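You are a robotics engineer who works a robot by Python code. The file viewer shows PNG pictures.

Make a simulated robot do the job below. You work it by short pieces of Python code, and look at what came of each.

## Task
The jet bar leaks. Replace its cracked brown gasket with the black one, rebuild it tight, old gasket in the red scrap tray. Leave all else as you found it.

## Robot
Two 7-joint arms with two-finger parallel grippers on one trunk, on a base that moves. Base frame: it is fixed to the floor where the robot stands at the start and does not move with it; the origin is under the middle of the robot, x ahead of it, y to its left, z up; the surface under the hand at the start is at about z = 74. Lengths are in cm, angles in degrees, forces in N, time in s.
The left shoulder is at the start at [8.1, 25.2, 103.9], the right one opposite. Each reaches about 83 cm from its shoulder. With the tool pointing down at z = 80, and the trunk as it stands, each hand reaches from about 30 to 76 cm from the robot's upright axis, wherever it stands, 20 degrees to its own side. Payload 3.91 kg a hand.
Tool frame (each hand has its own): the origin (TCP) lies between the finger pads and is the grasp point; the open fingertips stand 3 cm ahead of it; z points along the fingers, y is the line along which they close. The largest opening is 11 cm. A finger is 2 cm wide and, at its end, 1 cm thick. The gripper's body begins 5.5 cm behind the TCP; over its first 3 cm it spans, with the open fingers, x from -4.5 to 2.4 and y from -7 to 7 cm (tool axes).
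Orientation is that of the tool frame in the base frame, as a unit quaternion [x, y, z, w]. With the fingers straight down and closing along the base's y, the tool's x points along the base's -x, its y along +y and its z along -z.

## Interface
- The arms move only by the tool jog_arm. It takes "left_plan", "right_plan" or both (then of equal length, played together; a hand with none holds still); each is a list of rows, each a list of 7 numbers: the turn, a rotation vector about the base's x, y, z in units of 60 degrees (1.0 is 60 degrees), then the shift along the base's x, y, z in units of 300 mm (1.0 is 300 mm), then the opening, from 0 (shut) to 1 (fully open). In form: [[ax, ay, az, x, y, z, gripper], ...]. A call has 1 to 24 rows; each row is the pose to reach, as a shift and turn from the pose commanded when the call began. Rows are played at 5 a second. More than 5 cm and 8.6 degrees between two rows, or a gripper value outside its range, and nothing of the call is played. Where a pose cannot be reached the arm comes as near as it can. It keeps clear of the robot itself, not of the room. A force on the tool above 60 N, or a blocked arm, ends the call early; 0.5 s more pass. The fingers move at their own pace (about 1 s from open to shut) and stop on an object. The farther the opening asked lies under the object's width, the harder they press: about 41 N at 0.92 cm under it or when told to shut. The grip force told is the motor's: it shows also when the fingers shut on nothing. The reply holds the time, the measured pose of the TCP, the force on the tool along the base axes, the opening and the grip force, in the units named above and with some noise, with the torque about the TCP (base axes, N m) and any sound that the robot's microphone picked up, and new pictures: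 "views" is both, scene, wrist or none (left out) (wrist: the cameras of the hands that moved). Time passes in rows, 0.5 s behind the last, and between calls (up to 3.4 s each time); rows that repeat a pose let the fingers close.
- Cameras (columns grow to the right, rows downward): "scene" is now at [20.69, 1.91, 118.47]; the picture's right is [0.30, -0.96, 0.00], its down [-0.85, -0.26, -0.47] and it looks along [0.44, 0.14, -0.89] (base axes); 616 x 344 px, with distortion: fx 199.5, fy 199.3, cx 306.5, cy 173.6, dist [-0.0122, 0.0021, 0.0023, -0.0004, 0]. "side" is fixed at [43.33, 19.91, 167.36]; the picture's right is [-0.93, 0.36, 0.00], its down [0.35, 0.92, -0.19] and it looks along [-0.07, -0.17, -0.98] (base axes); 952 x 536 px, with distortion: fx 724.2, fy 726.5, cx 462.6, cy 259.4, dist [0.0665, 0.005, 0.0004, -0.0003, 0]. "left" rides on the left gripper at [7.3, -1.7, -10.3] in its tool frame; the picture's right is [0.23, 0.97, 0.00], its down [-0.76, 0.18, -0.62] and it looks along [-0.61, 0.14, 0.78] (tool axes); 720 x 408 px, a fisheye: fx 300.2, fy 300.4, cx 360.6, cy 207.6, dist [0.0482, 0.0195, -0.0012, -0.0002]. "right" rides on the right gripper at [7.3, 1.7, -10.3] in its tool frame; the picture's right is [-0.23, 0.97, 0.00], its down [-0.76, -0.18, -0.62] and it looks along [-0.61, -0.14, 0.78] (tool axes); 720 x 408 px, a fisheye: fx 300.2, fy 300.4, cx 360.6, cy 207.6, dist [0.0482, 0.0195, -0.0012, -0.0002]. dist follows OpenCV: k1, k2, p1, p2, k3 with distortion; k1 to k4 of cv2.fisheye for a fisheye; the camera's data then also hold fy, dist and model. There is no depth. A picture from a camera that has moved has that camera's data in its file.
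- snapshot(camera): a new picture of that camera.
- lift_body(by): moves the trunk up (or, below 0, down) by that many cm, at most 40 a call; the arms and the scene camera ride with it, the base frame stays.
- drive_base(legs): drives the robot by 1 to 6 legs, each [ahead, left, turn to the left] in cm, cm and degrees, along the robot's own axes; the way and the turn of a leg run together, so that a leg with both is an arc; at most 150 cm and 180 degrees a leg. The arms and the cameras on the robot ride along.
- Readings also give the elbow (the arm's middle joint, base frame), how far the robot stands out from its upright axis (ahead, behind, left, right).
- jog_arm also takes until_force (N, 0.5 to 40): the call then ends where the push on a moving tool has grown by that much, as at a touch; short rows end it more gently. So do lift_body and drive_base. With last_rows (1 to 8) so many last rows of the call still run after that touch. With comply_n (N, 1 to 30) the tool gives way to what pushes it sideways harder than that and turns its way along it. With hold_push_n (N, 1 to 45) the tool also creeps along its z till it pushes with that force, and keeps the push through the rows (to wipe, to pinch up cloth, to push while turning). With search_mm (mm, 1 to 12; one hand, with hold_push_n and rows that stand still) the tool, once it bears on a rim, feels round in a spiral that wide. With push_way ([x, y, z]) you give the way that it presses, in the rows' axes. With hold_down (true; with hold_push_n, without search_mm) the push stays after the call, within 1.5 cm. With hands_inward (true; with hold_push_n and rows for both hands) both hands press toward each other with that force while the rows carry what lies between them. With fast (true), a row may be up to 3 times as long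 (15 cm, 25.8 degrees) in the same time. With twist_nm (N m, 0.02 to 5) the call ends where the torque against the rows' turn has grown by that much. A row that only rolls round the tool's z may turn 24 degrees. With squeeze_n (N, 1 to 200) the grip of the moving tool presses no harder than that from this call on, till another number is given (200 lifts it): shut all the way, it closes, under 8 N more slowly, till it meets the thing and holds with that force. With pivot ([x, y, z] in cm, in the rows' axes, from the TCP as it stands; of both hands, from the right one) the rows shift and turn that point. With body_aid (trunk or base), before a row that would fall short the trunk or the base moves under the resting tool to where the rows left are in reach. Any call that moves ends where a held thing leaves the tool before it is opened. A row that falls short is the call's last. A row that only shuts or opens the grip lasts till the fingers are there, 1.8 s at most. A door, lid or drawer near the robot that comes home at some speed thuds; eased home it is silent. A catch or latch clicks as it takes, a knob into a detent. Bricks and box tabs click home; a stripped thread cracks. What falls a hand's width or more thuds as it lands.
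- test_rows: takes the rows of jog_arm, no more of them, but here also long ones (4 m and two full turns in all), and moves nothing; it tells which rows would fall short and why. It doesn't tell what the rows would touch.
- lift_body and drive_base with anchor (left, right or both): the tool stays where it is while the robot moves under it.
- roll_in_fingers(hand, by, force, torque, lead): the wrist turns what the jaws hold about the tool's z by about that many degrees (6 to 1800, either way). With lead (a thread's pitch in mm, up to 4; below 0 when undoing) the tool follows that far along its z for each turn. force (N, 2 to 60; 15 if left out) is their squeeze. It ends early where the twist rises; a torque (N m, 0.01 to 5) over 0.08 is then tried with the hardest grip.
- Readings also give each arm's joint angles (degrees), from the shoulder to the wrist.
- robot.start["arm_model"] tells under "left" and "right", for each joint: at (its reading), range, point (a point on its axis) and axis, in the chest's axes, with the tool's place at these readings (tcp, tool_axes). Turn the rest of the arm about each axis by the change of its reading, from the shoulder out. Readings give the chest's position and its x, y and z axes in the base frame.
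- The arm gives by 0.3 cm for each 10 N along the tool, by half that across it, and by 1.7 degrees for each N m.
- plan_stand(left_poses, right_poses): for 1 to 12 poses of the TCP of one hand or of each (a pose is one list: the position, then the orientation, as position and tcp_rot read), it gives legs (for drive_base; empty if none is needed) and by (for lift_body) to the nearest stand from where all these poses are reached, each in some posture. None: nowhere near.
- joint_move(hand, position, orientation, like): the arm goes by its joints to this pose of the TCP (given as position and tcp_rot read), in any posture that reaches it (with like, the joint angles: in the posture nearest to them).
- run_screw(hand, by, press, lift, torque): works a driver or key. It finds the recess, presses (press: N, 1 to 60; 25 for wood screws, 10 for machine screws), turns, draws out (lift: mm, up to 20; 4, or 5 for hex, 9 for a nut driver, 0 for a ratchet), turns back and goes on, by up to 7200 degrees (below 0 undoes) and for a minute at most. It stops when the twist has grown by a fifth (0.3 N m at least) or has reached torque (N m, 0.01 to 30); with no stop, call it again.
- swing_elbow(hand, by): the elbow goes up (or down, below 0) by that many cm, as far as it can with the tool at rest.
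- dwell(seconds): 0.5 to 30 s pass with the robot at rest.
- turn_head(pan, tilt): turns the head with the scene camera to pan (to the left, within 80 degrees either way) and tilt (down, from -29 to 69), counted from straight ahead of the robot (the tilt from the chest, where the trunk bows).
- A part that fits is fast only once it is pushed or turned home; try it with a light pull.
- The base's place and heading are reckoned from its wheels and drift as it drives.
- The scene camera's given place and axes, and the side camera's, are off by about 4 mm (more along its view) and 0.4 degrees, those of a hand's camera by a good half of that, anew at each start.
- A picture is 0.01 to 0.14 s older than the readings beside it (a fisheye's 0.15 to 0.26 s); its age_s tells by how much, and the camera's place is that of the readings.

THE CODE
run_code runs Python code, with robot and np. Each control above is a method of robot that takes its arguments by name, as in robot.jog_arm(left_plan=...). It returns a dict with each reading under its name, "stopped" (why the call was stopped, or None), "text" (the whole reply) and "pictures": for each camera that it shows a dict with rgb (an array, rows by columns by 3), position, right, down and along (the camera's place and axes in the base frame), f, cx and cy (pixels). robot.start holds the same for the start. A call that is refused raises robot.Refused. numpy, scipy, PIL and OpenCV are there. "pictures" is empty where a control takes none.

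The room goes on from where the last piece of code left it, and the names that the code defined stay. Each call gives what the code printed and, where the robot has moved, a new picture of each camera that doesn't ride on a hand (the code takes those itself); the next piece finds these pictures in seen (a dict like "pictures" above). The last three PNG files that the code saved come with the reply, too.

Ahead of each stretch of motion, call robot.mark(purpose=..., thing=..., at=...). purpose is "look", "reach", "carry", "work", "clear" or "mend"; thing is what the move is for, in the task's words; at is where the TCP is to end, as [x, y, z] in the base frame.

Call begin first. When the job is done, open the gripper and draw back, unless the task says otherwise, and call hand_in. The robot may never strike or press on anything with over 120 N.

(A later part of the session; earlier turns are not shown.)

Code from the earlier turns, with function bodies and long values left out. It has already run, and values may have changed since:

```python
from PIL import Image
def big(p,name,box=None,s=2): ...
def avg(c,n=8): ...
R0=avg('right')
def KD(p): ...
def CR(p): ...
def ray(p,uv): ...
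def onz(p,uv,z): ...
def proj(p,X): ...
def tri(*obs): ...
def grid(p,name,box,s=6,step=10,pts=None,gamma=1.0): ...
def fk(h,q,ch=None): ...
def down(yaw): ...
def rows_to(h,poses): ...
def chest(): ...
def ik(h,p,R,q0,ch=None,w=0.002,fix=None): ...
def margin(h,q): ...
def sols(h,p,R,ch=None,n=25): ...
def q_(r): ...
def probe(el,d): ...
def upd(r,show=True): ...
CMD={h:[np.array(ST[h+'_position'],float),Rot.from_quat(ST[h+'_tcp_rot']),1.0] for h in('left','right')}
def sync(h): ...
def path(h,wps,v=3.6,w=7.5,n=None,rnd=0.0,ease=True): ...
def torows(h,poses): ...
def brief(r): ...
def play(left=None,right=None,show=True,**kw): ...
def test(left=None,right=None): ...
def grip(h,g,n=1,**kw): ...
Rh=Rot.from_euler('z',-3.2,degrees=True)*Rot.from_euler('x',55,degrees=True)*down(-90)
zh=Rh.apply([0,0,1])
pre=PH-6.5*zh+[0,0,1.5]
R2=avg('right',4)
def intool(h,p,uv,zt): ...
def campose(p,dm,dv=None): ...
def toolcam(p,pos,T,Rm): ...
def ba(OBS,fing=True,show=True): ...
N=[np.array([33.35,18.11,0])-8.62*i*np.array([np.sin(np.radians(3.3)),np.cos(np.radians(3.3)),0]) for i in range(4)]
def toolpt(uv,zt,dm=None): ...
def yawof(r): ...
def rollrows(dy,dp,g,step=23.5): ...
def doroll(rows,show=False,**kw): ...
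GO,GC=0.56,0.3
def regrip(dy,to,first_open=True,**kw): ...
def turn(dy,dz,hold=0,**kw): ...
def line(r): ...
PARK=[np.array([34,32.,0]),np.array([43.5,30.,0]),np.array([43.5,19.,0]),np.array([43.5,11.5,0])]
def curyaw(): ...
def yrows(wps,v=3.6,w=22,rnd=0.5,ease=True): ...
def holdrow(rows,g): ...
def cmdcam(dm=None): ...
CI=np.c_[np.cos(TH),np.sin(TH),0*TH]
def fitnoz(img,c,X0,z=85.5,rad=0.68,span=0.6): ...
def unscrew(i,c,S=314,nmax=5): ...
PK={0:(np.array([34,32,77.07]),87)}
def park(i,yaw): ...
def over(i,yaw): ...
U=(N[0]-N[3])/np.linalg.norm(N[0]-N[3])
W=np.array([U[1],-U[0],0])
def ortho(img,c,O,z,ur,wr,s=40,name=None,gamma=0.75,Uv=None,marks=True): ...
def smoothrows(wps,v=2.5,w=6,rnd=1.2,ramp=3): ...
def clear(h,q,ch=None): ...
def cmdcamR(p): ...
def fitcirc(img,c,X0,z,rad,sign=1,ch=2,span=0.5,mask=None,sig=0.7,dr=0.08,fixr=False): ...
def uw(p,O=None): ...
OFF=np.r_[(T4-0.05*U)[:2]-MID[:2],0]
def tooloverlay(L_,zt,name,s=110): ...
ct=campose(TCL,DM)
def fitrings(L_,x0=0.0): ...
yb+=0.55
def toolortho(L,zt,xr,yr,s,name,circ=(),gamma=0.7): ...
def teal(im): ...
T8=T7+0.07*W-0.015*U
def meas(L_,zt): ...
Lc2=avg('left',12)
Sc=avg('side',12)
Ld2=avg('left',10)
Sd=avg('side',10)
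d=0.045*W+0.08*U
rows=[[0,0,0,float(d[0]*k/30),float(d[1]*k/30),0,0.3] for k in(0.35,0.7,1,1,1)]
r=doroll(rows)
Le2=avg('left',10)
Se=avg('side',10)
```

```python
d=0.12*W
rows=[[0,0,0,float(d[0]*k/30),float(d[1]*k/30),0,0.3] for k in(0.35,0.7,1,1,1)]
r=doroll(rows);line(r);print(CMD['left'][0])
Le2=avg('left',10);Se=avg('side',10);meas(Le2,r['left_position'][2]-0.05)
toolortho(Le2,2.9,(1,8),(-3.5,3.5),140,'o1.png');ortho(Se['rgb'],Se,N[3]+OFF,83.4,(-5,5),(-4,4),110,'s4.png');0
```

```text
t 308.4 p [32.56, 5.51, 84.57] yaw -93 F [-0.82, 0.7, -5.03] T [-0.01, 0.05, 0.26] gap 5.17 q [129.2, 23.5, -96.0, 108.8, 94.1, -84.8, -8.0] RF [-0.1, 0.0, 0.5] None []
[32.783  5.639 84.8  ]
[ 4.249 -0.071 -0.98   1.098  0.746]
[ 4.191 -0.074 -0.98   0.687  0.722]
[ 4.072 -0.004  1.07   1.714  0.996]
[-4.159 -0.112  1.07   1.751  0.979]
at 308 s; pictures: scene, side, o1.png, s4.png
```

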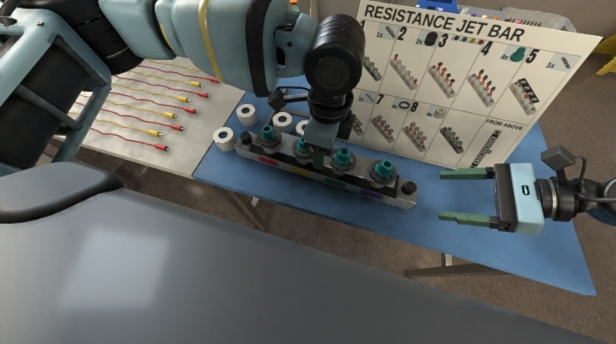

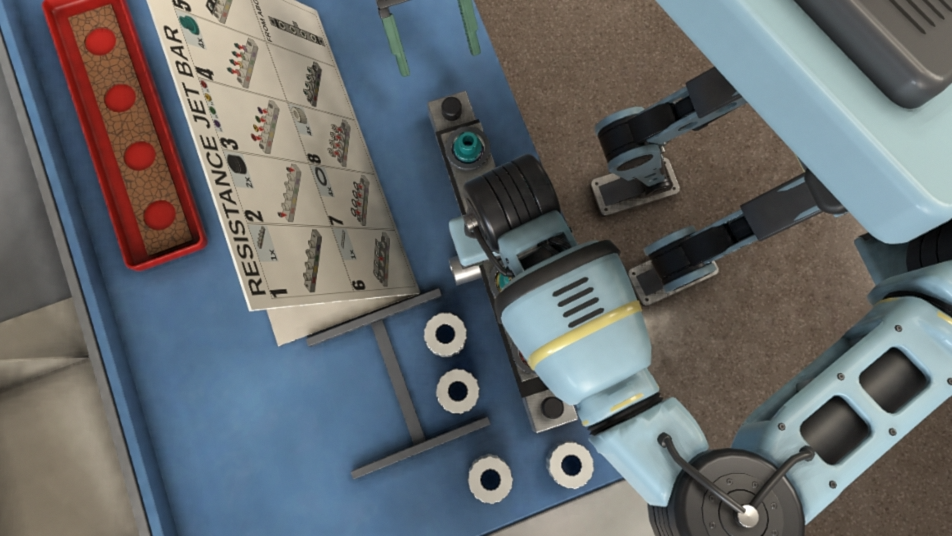

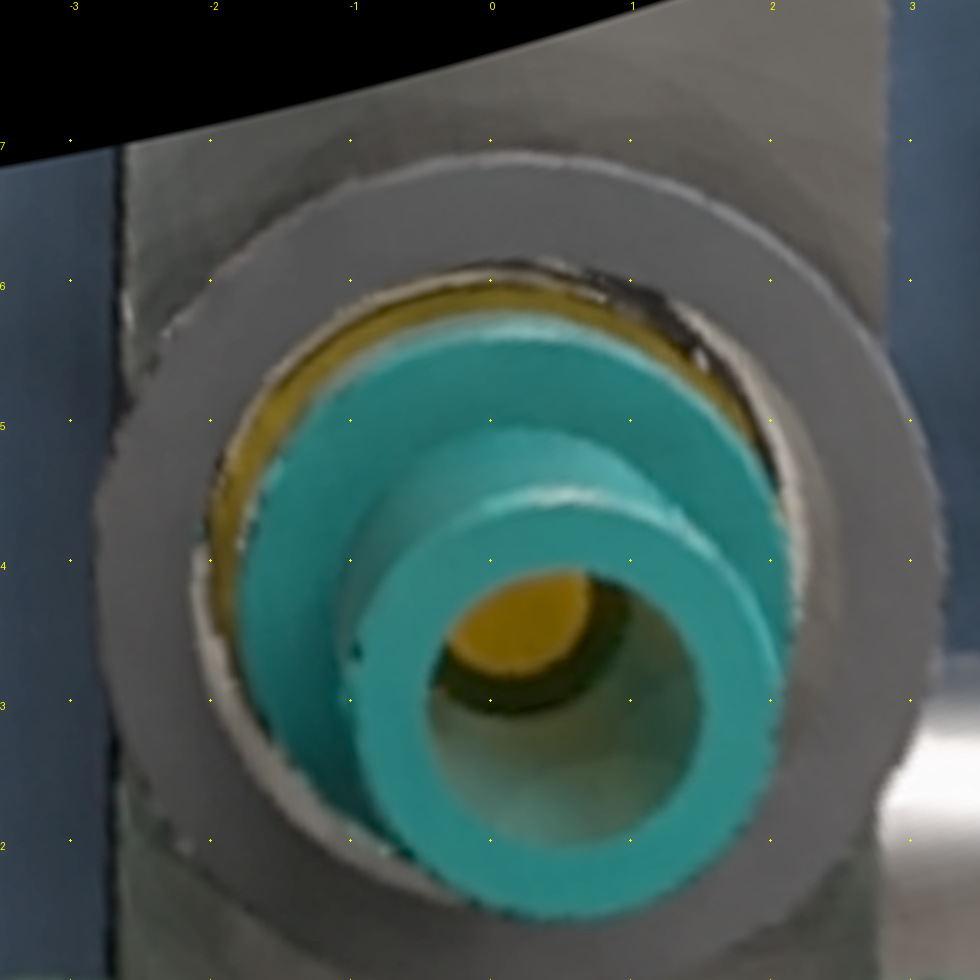

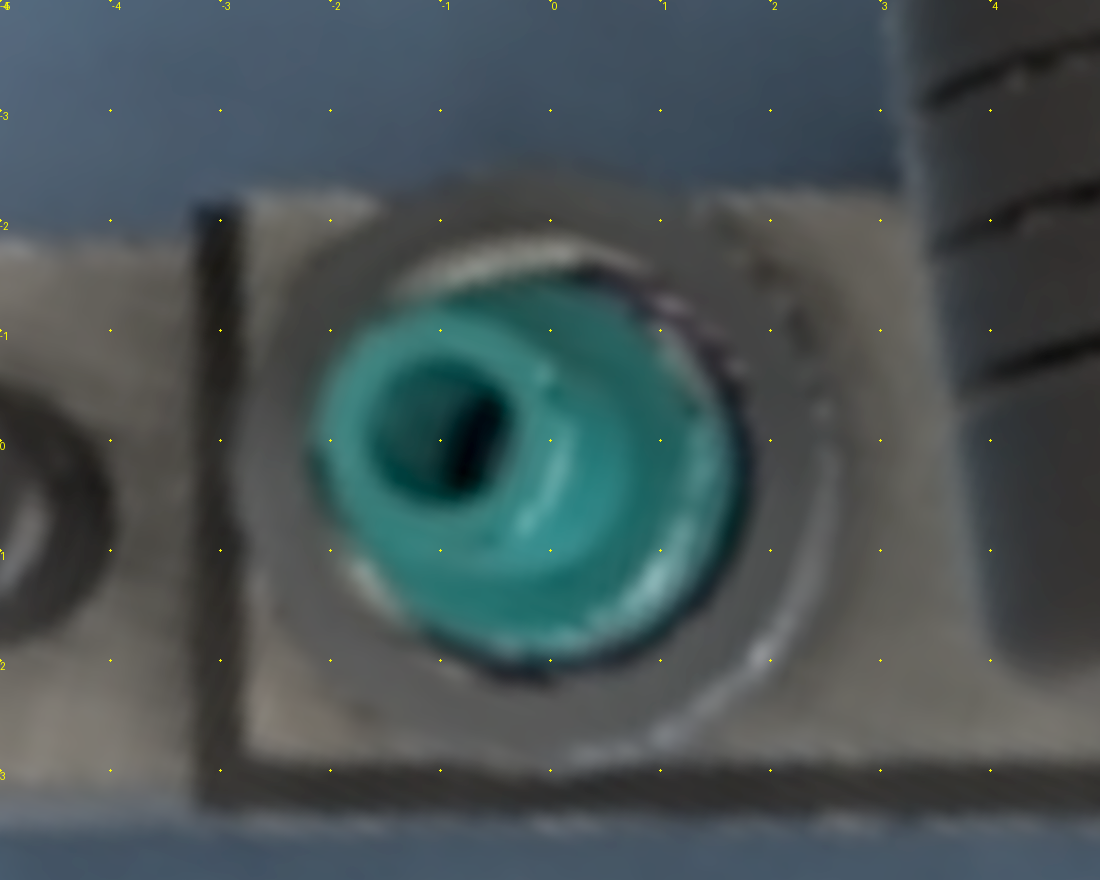

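```python
p=CMD['left'][0].copy();y=curyaw();q=p-0.05*W
rows=yrows([([q[0],q[1],84.5],y+0.3,None),([q[0],q[1],81.4],None,None)],v=0.4,ease=False);print(len(rows))
r=doroll(rows,until_force=6);line(r)
CMD['left'][0][:2]=q[:2];CMD['left'][1]=down(y+0.3)
Lf2=avg('left',8);Cf=avg('scene',10);big(Lf2,'Lb.png',box=(200,0,560,290),s=3);grid(Cf,'Cb.png',(225,100,425,220),s=7,gamma=0.7)
```

```text
9
t=310.2 stopped=stopped in row 7 (left hand): the force on the tool changed by as much as was asked; the commanded pose now lies on the row's line, as far along as the tool got
left p=[32.64, 5.67, 82.98] yaw=-93.0 z=[-0.01, -0.004, -1.0] F=[-1.2, 0.0, -6.3] T=[-0.04, 0.02, 0.08] gap=5.17 grip=41.1 q=[127.3, 23.4, -96.9, 108.7, 91.9, -83.7, -7.8]
right p=[30.7, -21.86, 82.84] yaw=-93.3 z=[0.046, 0.819, -0.572] F=[-0.4, -0.6, -0.1] T=[0.0, -0.02, 0.0] gap=8.23 grip=0.1 q=[104.0, 75.0, -85.6, 118.5, -50.9, 45.8, -68.1]
left joints allow a turn about the tool's z of: [160.0, -180.0]
stopped in row 7 (left hand): the force on the tool changed by as much as was asked; the commanded pose now lies on the row's line, as far along as the tool got
t 310.2 p [32.64, 5.67, 82.98] yaw -93 F [-1.2, 0.0, -6.3] T [-0.04, 0.02, 0.08] gap 5.17 q [127.3, 23.4, -96.9, 108.7, 91.9, -83.7, -7.8] RF [-0.4, -0.6, -0.1] stopped in row 7 (left hand): the force on the tool changed by as much as was asked; the commanded pose now lies on the row's line, as far along as the tool got []
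at 310 s; pictures: scene, side, Lb.png, Cb.png
```

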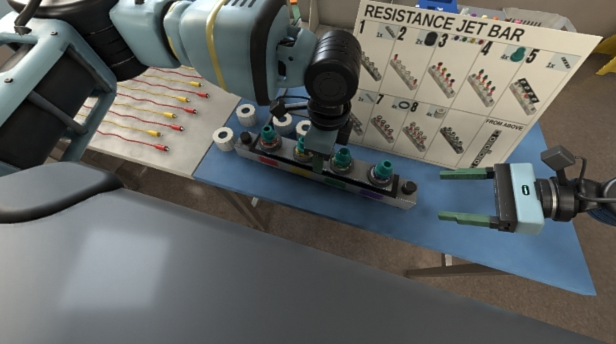

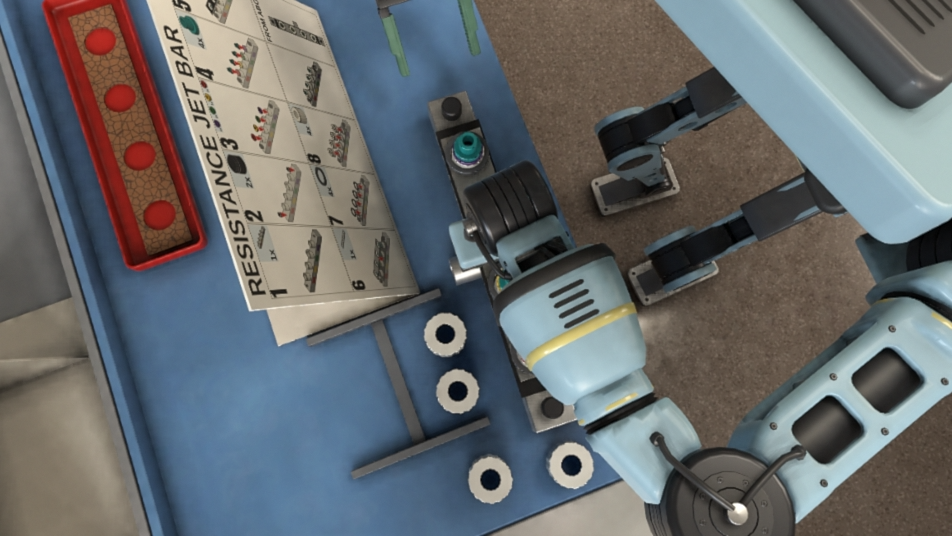

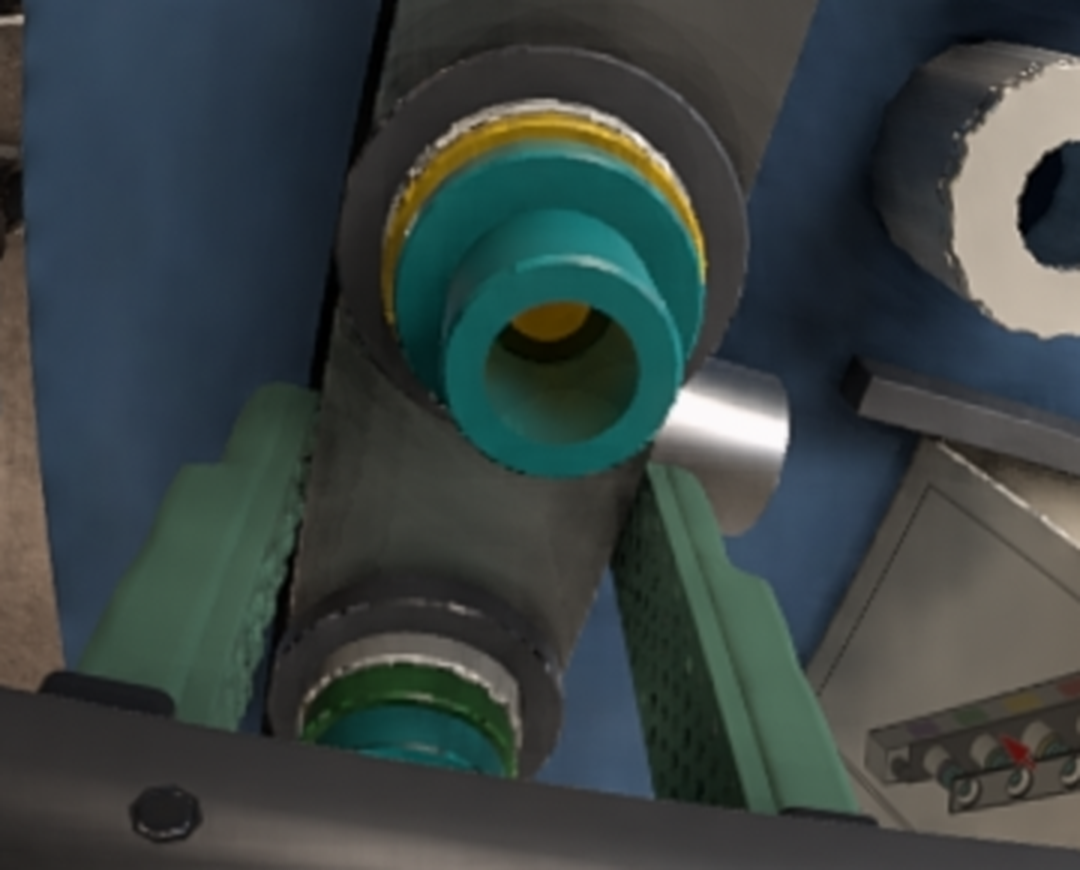

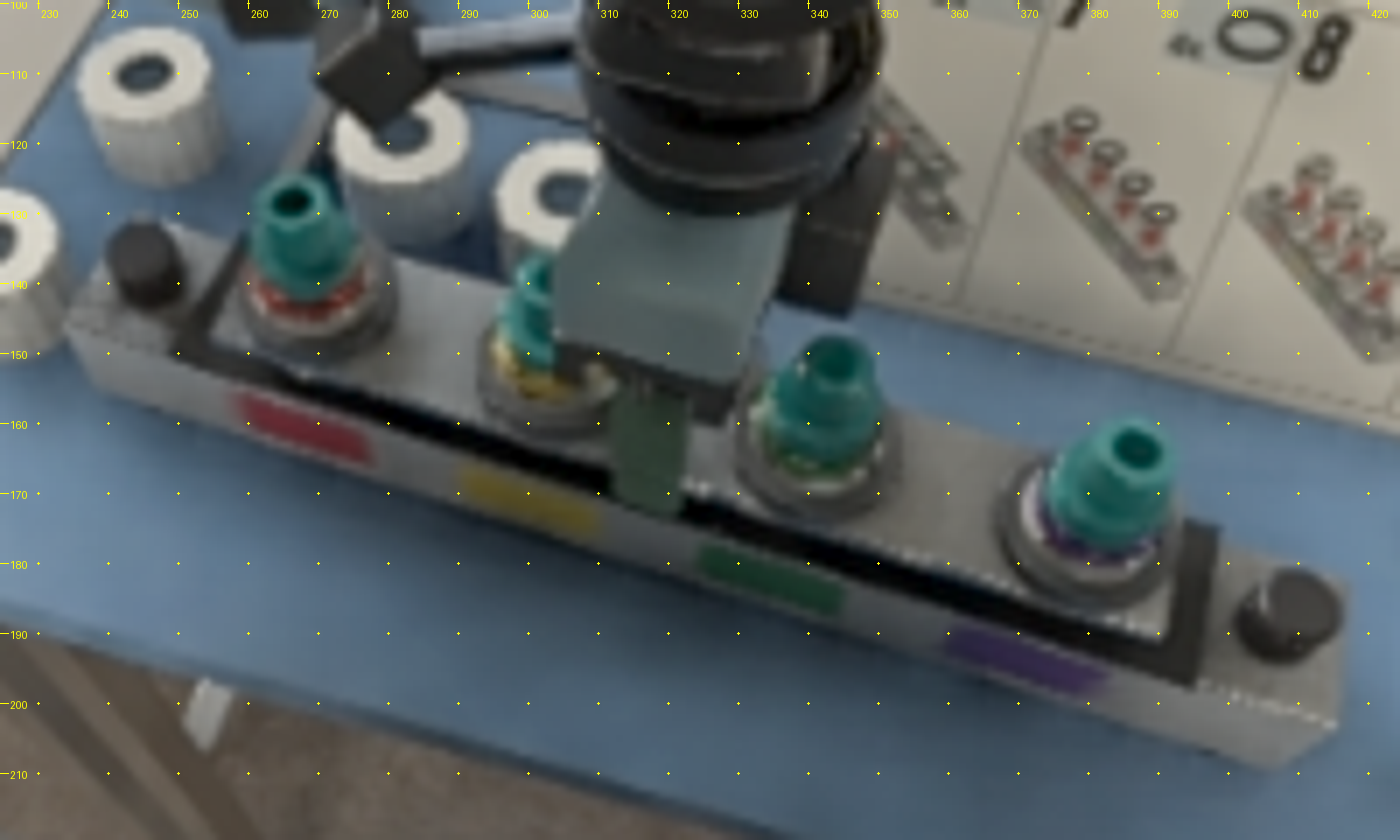

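```python
p=CMD['left'][0].copy();y=curyaw();q=p-0.05*W
rows=yrows([([q[0],q[1],82.85],y+0.1,None),([q[0],q[1],81.3],None,None)],v=0.25,ease=False);print(len(rows))
r=doroll(rows,until_force=7);line(r)
CMD['left'][0][:2]=q[:2];CMD['left'][1]=down(y+0.1)
Lf2=avg('left',8);Cf=avg('scene',10);big(Lf2,'Lb.png',box=(200,0,560,290),s=3);grid(Cf,'Cb.png',(225,100,425,220),s=7,gamma=0.7)
```

```text
7
t=312.1 stopped=stopped in row 7 (left hand): the force on the tool changed by as much as was asked; the commanded pose now lies on the row's line, as far along as the tool got
left p=[32.68, 5.61, 81.97] yaw=-93.1 z=[-0.006, -0.003, -1.0] F=[1.3, 0.3, -5.0] T=[0.05, -0.03, 0.03] gap=5.17 grip=40.9 q=[126.2, 23.4, -97.4, 108.9, 90.4, -83.0, -7.6]
right p=[30.7, -21.86, 82.84] yaw=-93.3 z=[0.046, 0.819, -0.572] F=[-0.1, -0.5, 0.4] T=[0.03, -0.02, 0.01] gap=8.23 grip=0.1 q=[104.0, 75.0, -85.6, 118.5, -50.9, 45.8, -68.1]
left joints allow a turn about the tool's z of: [160.0, -180.0]
stopped in row 7 (left hand): the force on the tool changed by as much as was asked; the commanded pose now lies on the row's line, as far along as the tool got
t 312.1 p [32.68, 5.61, 81.97] yaw -93 F [1.3, 0.3, -5.0] T [0.05, -0.03, 0.03] gap 5.17 q [126.2, 23.4, -97.4, 108.9, 90.4, -83.0, -7.6] RF [-0.1, -0.5, 0.4] stopped in row 7 (left hand): the force on the tool changed by as much as was asked; the commanded pose now lies on the row's line, as far along as the tool got []
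at 312 s; pictures: scene, side, Lb.png, Cb.png
```

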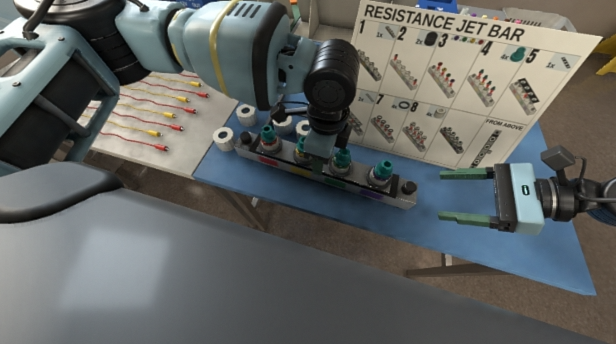

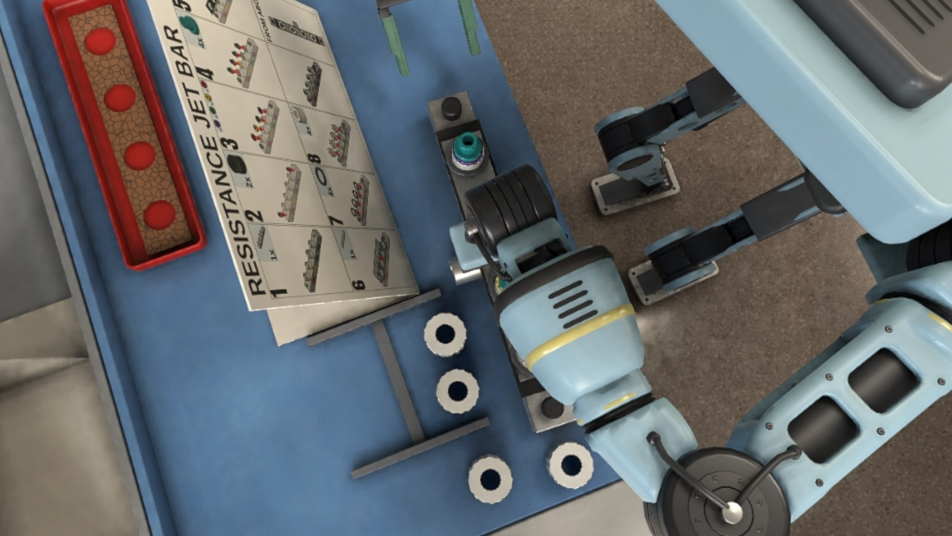

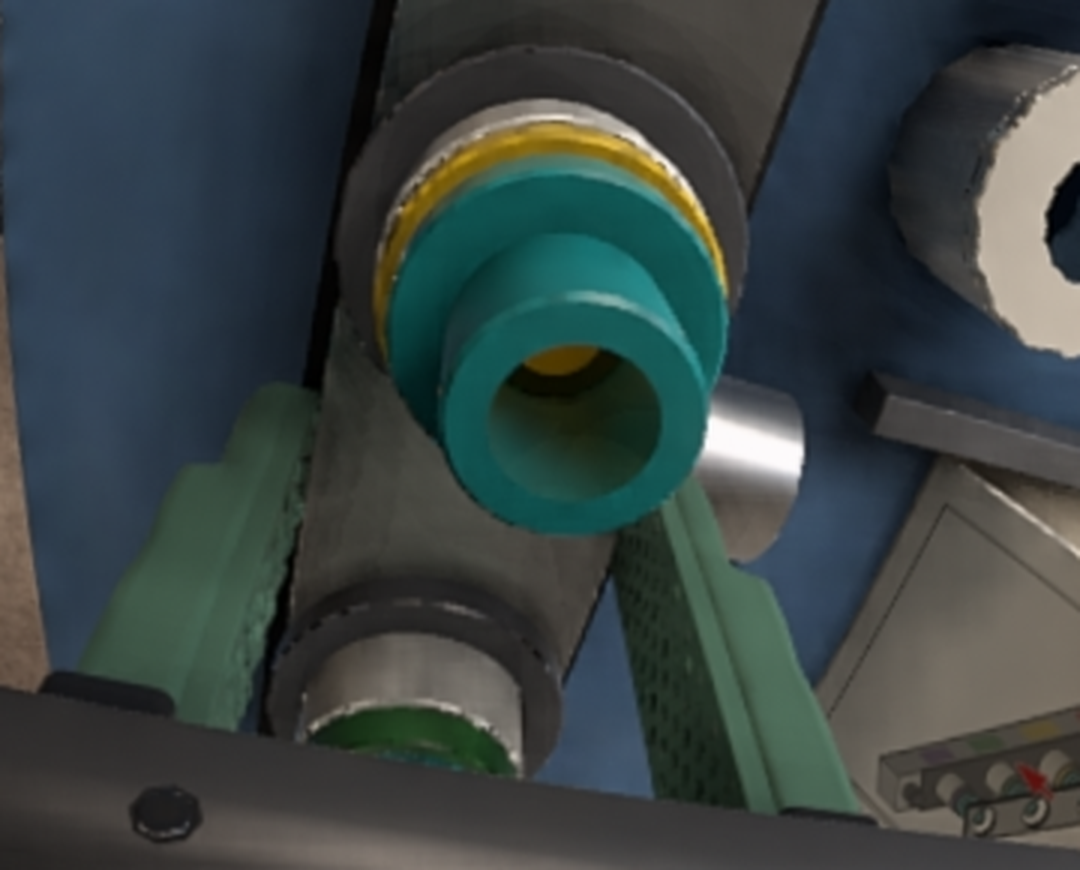

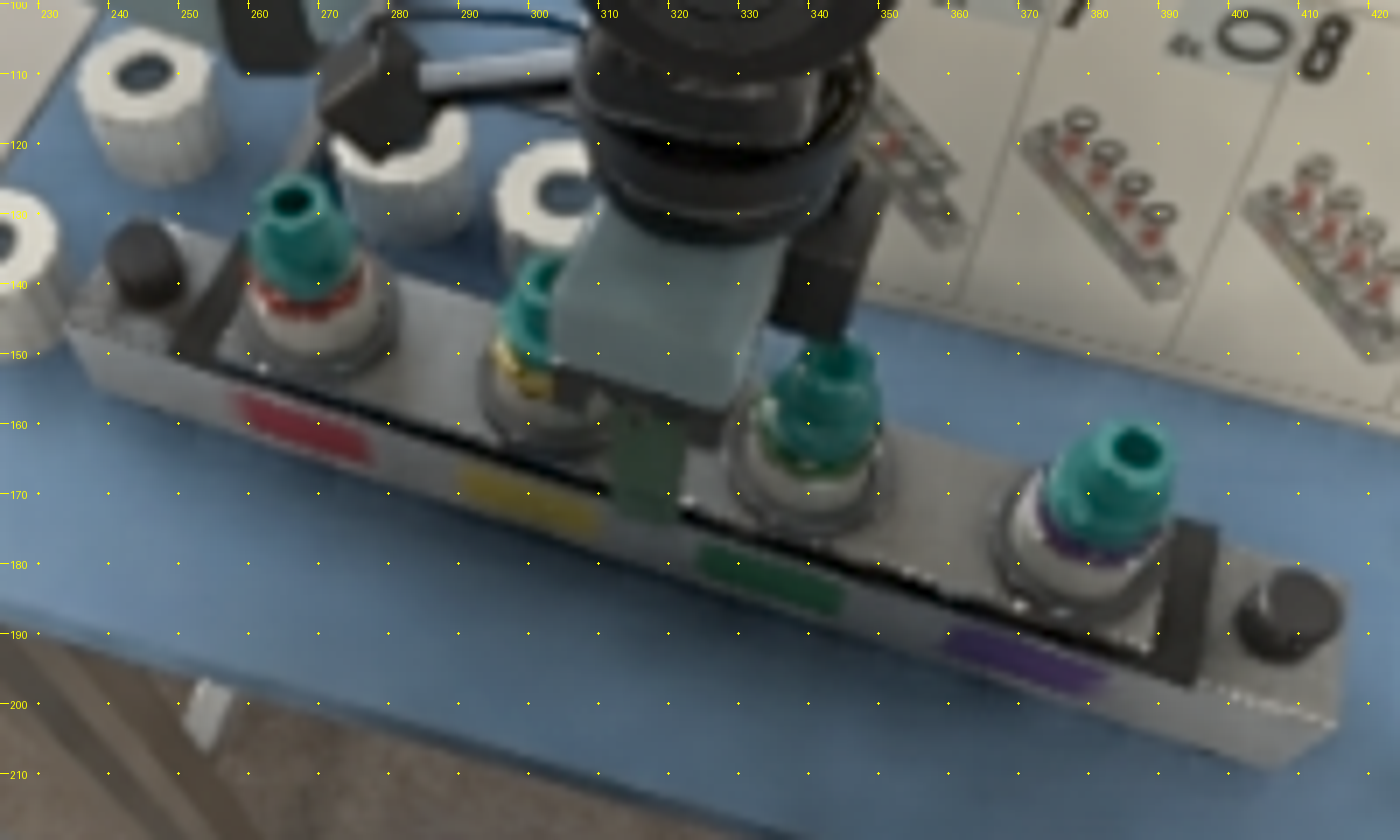

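```python
print(PK,PARK,pre,zh,GO,GC)
Rn=avg('right',8)
PHn=np.array([31.33,-14.2,76.3])-3*zh+OFF;print(PHn,CMD['right'][0])
Image.fromarray(np.hstack([R2['rgb'],Rn['rgb']])).save('r.png')
print(R2['position'],Rn['position'],R2['along'],Rn['along'])
for k in('R0','R1','Rk'):
    pass
big(R0,'card.png',s=2)
Sn=avg('side',8)
for i in range(4):
    print(i,fitcirc(Sn['rgb'],Sn,PARK[i]+[0.15,0.1,0],77.95,1.2,sign=1,ch=0,span=0.64))
```

```text
{0: (array([34.  , 32.  , 77.07]), 87), 1: (array([43.5 , 30.  , 77.45]), 80), 2: (array([43.5 , 19.  , 77.35]), 78), 3: (array([42.5 , 12.  , 77.51]), 84)} [array([34., 32.,  0.]), array([43.5, 30. ,  0. ]), array([43.5, 19. ,  0. ]), array([42.5, 12. ,  0. ])] [ 30.766 -22.07   82.949] [ 0.046  0.818 -0.574] 0.56 0.3
[ 31.258 -16.279  78.021] [ 30.661 -21.951  82.949]
[ 32.17 -26.45  94.74] [ 32.09 -26.26  94.84] [-0.124  0.303 -0.945] [-0.127  0.3   -0.946]
0 [34.14  31.821 77.95   1.189  0.983]
1 [43.704 29.923 77.95   1.189  0.972]
2 [43.659 19.013 77.95   1.188  0.967]
3 [42.648 12.026 77.95   1.182  0.97 ]
at 312 s; pictures: r.png, card.png
```

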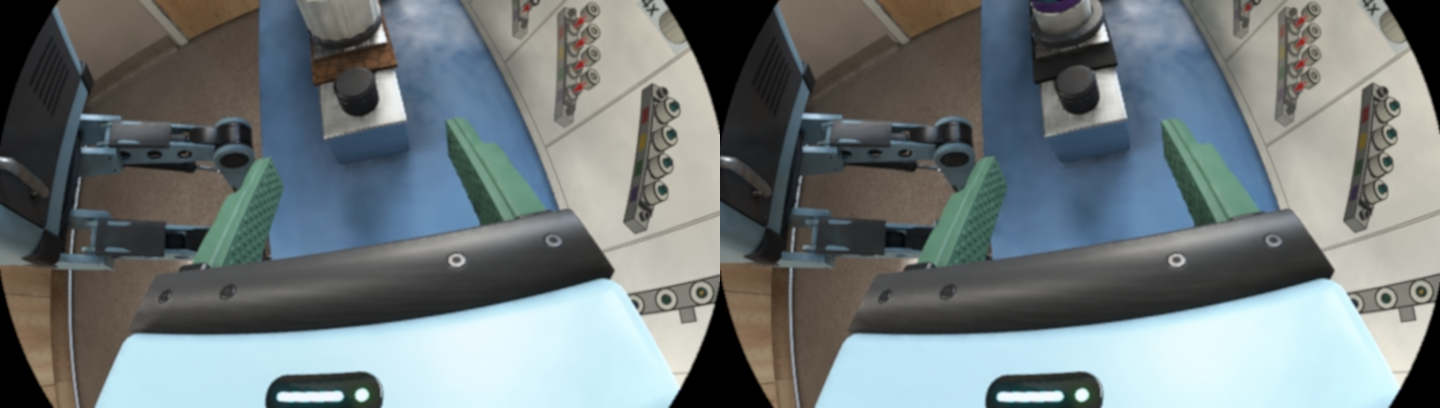

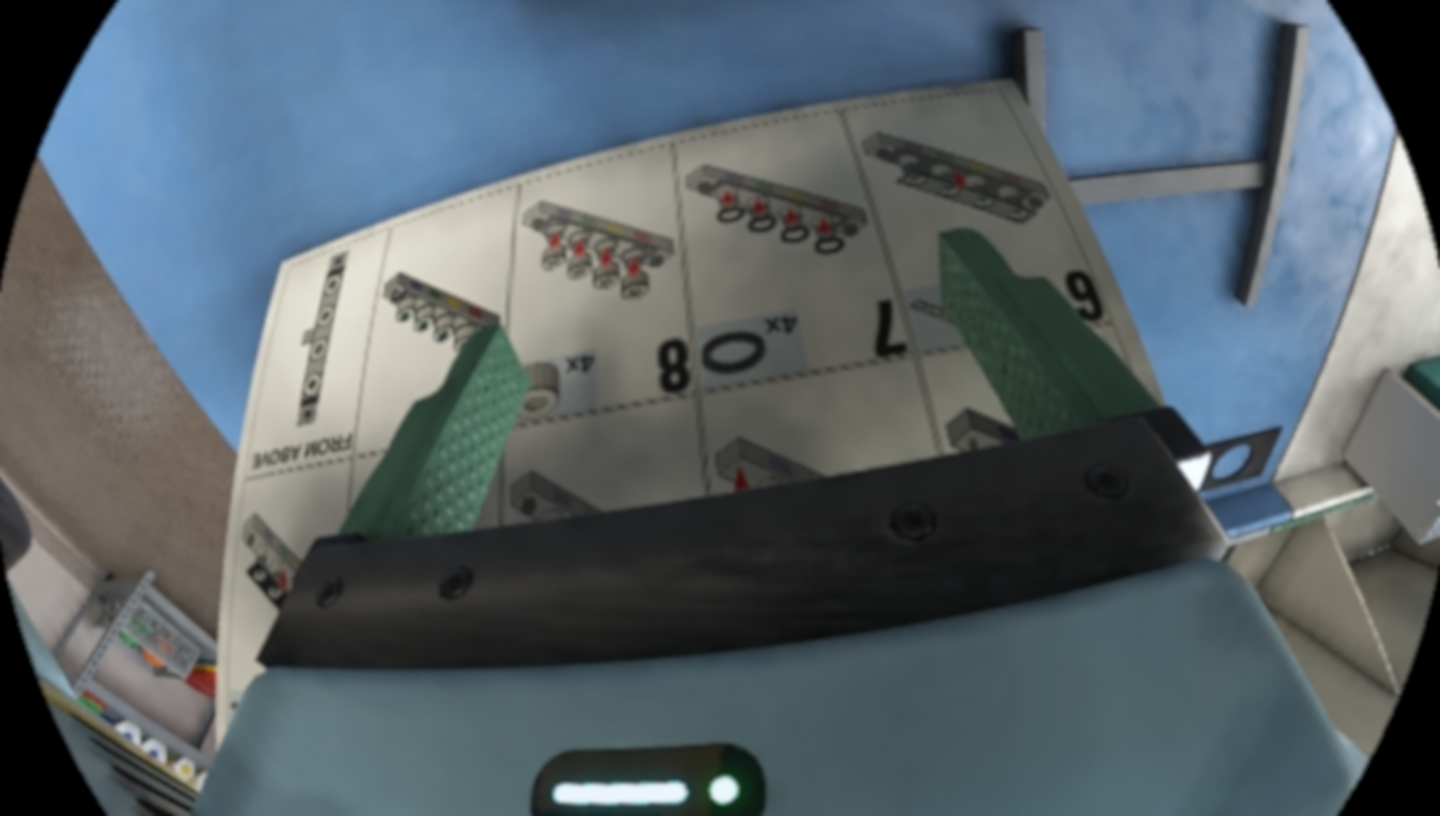

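```python
robot.mark(purpose='clear',thing='clamp plate of the jet bar',at=[32.7,5.6,89.5])
p=CMD['left'][0].copy()
r=doroll([[0,0,0,0,0,-0.12/30,0.3],[0,0,0,0,0,-0.12/30,0.62]]);line(r)
CP=[np.array([34.14,31.82,0]),np.array([43.70,29.92,0]),np.array([43.66,19.01,0]),np.array([42.65,12.03,0])]
sideoff=(N[3]+OFF-np.array([32.08,-7.644,0]));print(sideoff)
tgt=PARK[1]+OFF+[0.04,-0.03,84.5]
p=CMD['left'][0].copy();y0=curyaw();print(y0)
lrows=smoothrows([([p[0],p[1],89.6],y0,0.66),([p[0]+3,p[1]+8,91.0],y0+60,None),([tgt[0]-1,tgt[1]-3,88.5],50,None),(tgt,80,0.68)],v=3.0,w=15,rnd=0.7,ramp=2)
PH2=np.array([31.15,-16.33,78.02])
rp=path('right',[(PH2,Rh,0.62)],n=len(lrows))
rrows=torows('right',rp)
print(len(lrows));print(np.round(np.array(lrows)*[60,60,60,30,30,30,1],1)[:,2:])
print(robot.test_rows(left_plan=lrows,right_plan=rrows)['text'])
```

```text
t 312.8 p [32.7, 5.63, 81.82] yaw -93 F [1.3, -0.1, 0.1] T [0.0, -0.01, 0.0] gap 6.88 q [126.1, 23.4, -97.5, 108.8, 90.3, -82.9, -7.6] RF [0.5, 0.4, -0.7] None []
[-0.145  0.258  0.   ]
-92.79427227910854
17
[[  0.    0.    0.    0.9   0.6]
 [  0.    0.    0.    2.8   0.6]
 [  0.    0.    0.    5.6   0.6]
 [  5.    0.2   0.7   7.6   0.7]
 [ 17.7   0.9   2.4   8.2   0.7]
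 [ 31.8   1.6   4.2   8.5   0.7]
 [ 45.9   2.3   6.1   8.8   0.7]
 [ 60.    3.1   8.1   9.    0.7]
 [ 74.1   4.2  10.3   8.7   0.7]
 [ 88.2   5.4  12.7   8.3   0.7]
 [102.3   6.5  15.    7.9   0.7]
 [116.4   7.7  17.3   7.4   0.7]
 [130.5   8.9  19.7   7.    0.7]
 [144.6   9.9  21.7   6.2   0.7]
 [158.7  10.5  23.3   4.5   0.7]
 [168.1  10.8  24.2   3.3   0.7]
 [172.8  10.9  24.7   2.7   0.7]]
every row is in reach
at 313 s; pictures: scene, side
```

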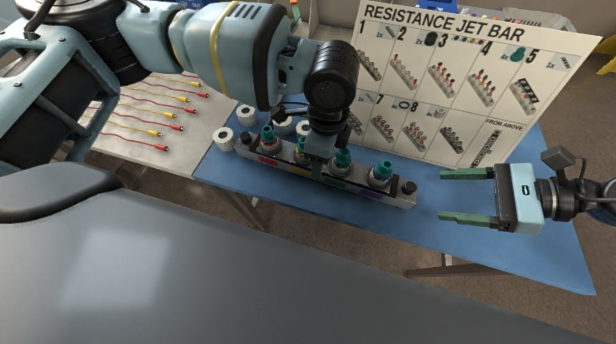

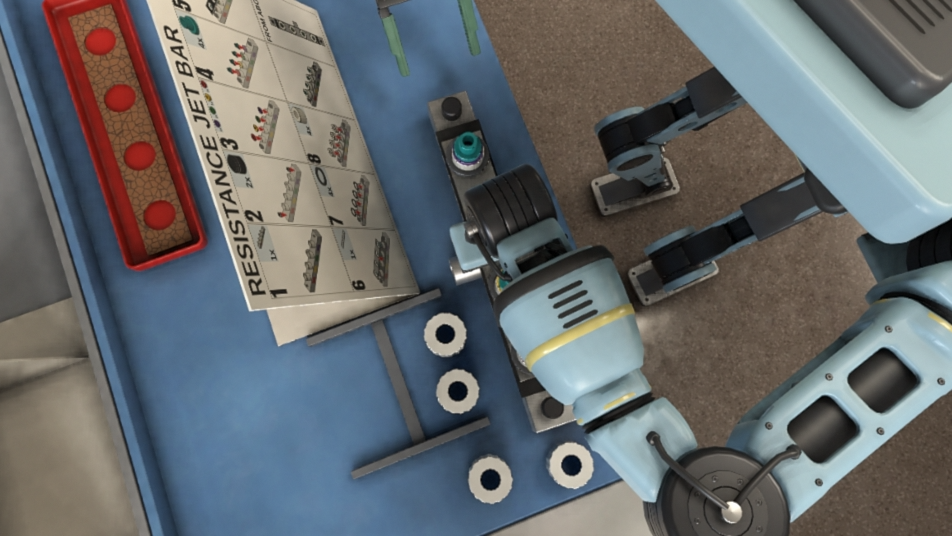

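```python
robot.mark(purpose='reach',thing='cap nut 2 (left hand); end of the jet bar, to hold it (right hand)',at=[float(tgt[0]),float(tgt[1]),77.6])
r=upd(robot.jog_arm(left_plan=lrows,right_plan=rrows,fast=True),False)
l=lrows[-1]
if not r['stopped']:
    CMD['left']=[tgt.copy(),down(80),l[6]];CMD['right']=[PH2.copy(),Rh,0.62]
brief(r)
M1=avg('left',8);Rn=avg('right',6);Sp=avg('side',10)
big(M1,'M1.png',s=2);big(Rn,'r.png',s=2);grid(Sp,'Sp.png',(410,80,610,440),s=3,gamma=0.8)
```

```text
t=316.8 stopped=None
left p=[43.65, 30.49, 84.5] yaw=79.9 z=[0.004, -0.002, -1.0] F=[-0.3, 0.0, -0.1] T=[0.01, 0.01, 0.01] gap=7.49 grip=0.0 q=[132.2, 50.2, -103.0, 93.7, 95.0, -83.0, 122.7]
right p=[31.27, -16.34, 77.95] yaw=-93.1 z=[0.042, 0.82, -0.571] F=[-0.3, 0.4, 0.1] T=[0.05, -0.01, 0.01] gap=6.83 grip=0.2 q=[99.5, 65.3, -89.1, 116.8, -59.6, 36.7, -63.4]
left joints allow a turn about the tool's z of: [290.0, -50.0]
right joints allow a turn about the tool's z of: [280.0, -110.0]
at 317 s; pictures: scene, side, M1.png, r.png, Sp.png
```

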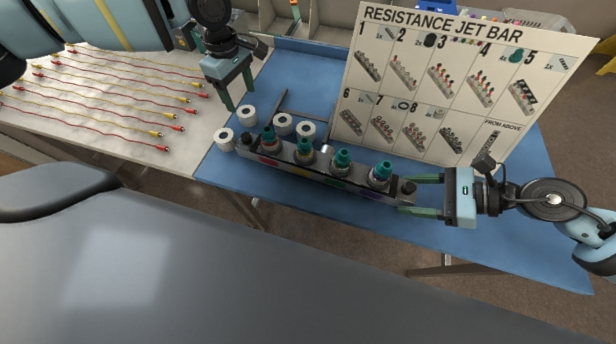

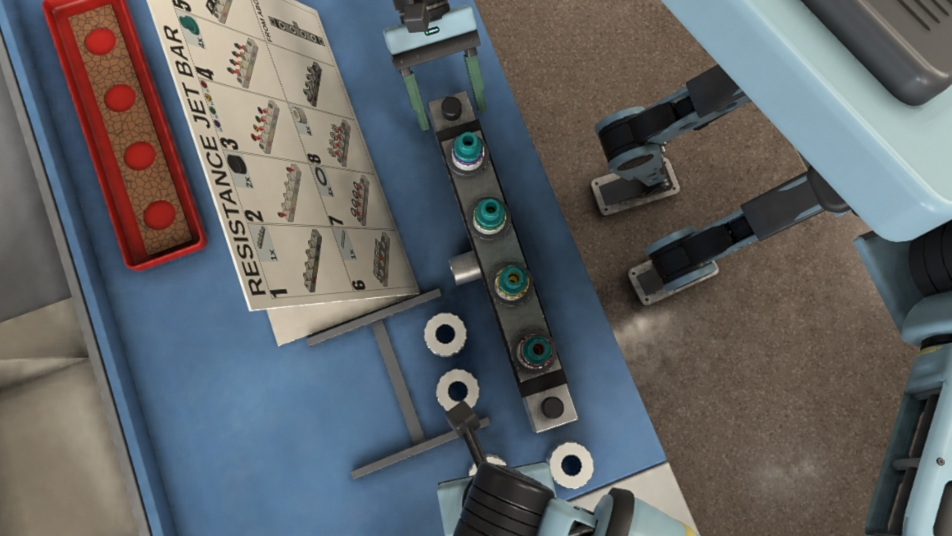

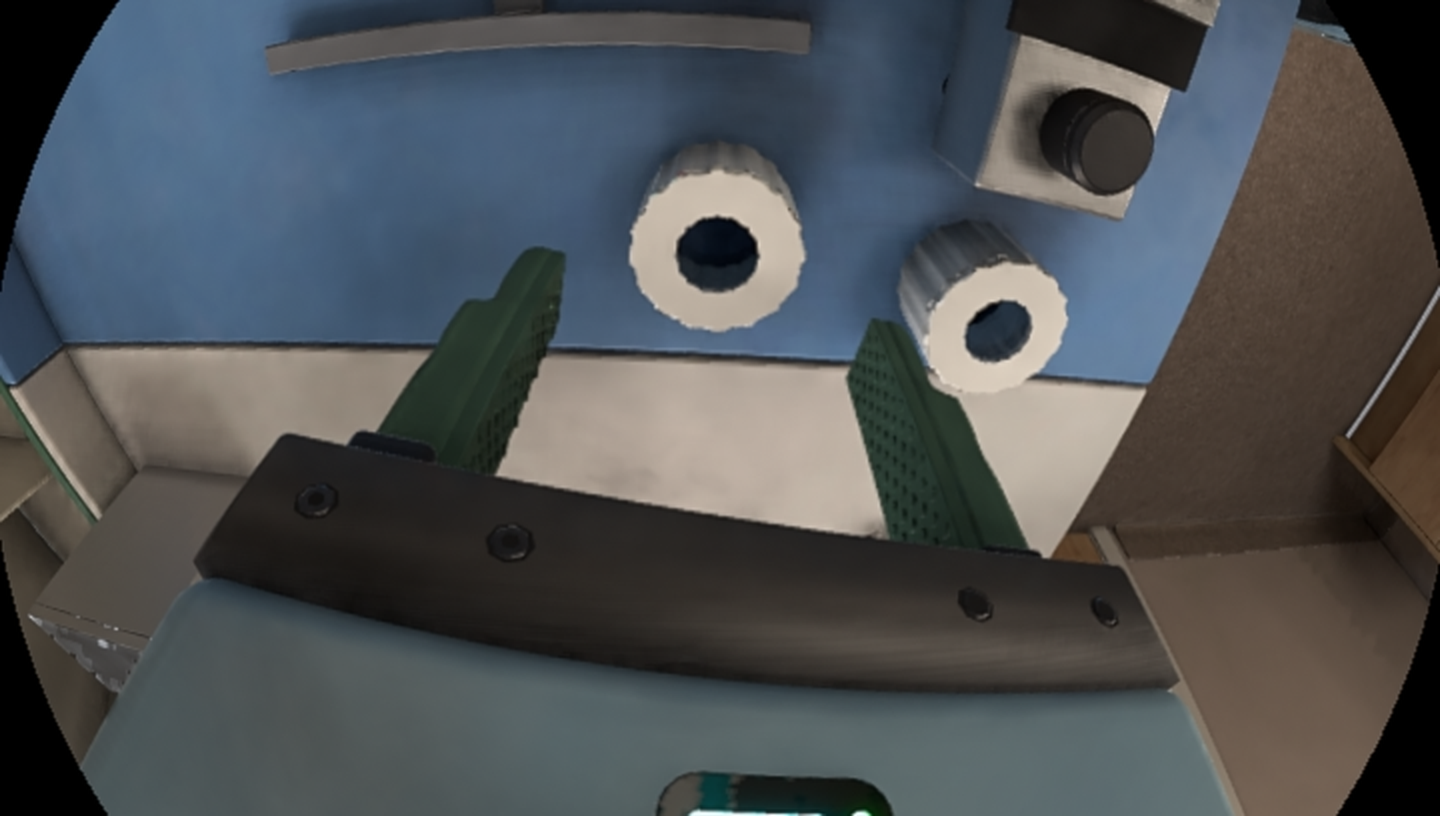

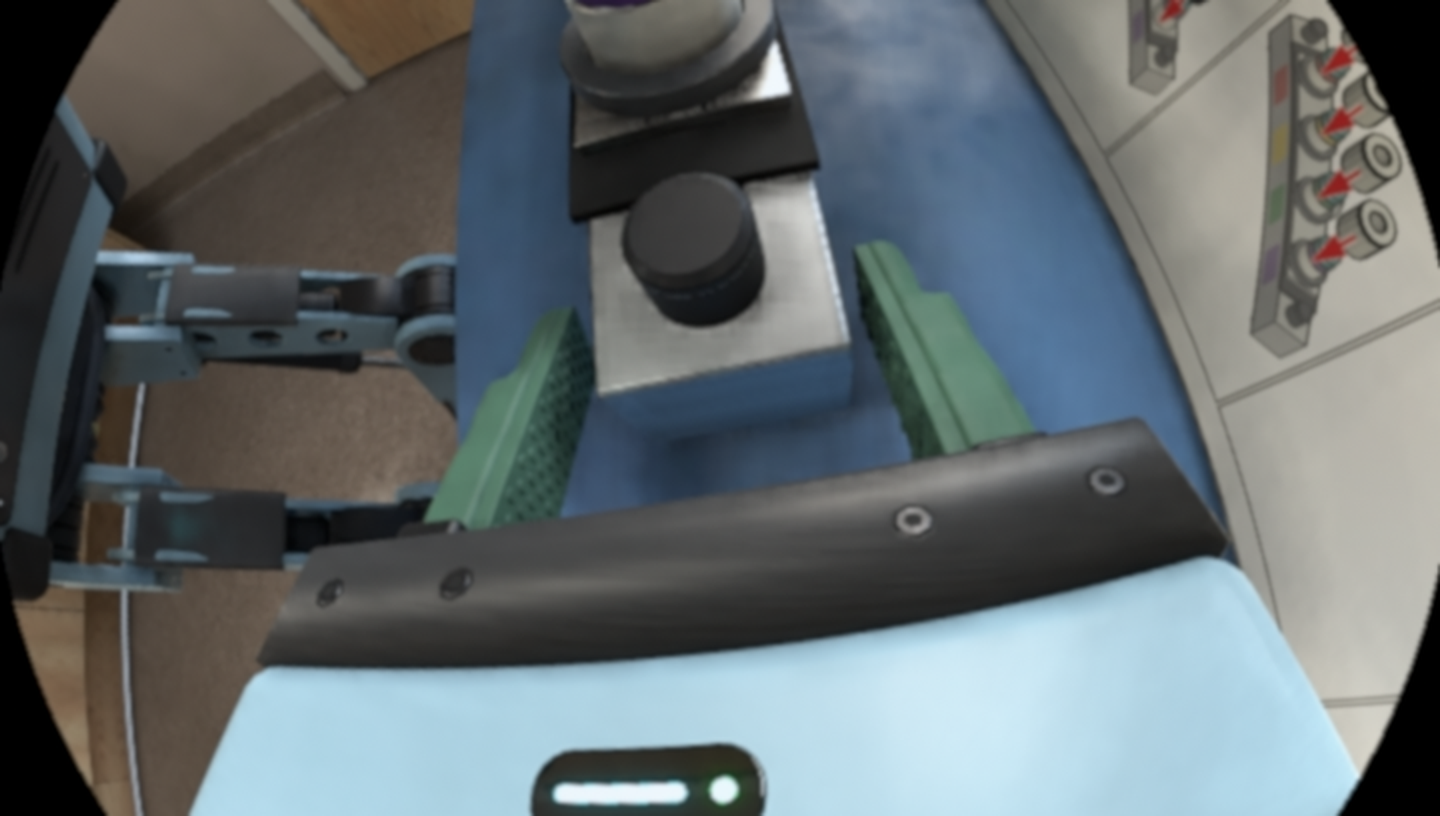

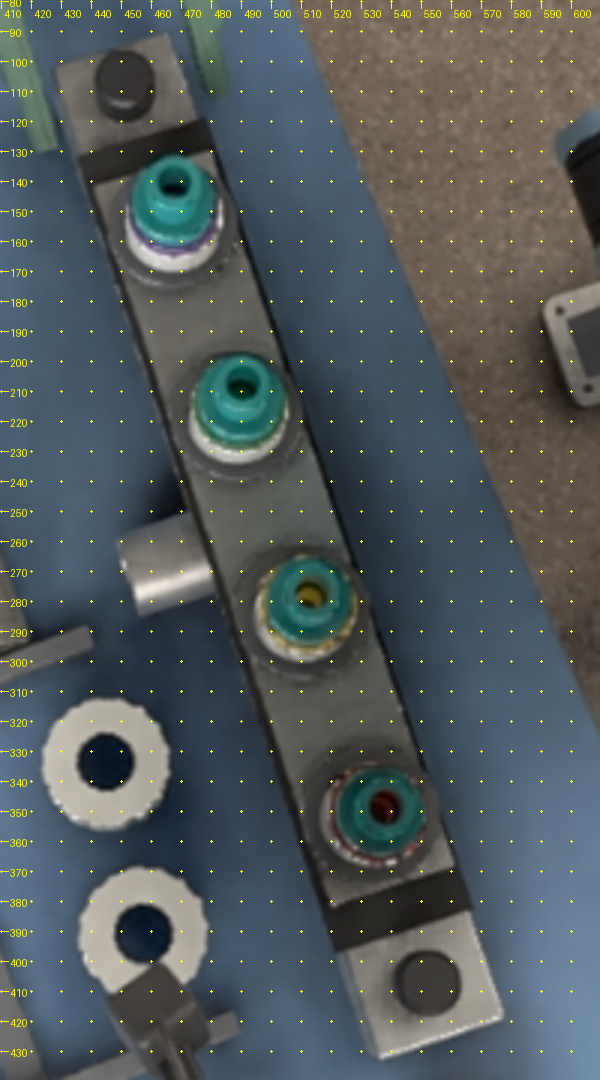

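```python
def capfit(L_,zt,X0=(0,0),span=0.64,mask=None):
    a=fitcirc(L_['rgb'],ct,X0,zt,1.19,sign=1,ch=0,span=span,mask=mask,dr=0.06)
    return a
for zt in(6.35,6.55,6.75):
    a=capfit(M1,zt);print(a,fitcirc(M1['rgb'],ct,a[:2],zt,2.5,sign=-1,ch=0,span=0.16))
NZ0=[fitnoz(Sp['rgb'],Sp,N[i]+OFF-sideoff,85.5,span=0.3) for i in range(4)]
for n_ in NZ0: print(n_)
toolortho(M1,6.55,(-4,4),(-4,4),100,'o1.png');0
```

```text
[0.205 0.011 6.35  1.221 0.985] [0.2   0.009 6.35  2.574 0.949]
[0.122 0.029 6.55  1.236 0.985] [0.117 0.027 6.55  2.604 0.947]
[0.038 0.048 6.75  1.25  0.984] [0.033 0.046 6.75  2.635 0.946]
(array([33.533, 18.027, 85.5  ]), np.float64(0.6324635303748658), np.float64(0.651370187555448))
(array([33.135,  9.562, 85.5  ]), np.float64(0.6089381830886479), np.float64(0.5139559913798369))
(array([32.547,  0.902, 85.5  ]), np.float64(0.6620778130465952), np.float64(0.7215038084771918))
(array([32.1  , -7.648, 85.5  ]), np.float64(0.644506843786876), np.float64(0.7540857637706188))
at 317 s; pictures: o1.png
```

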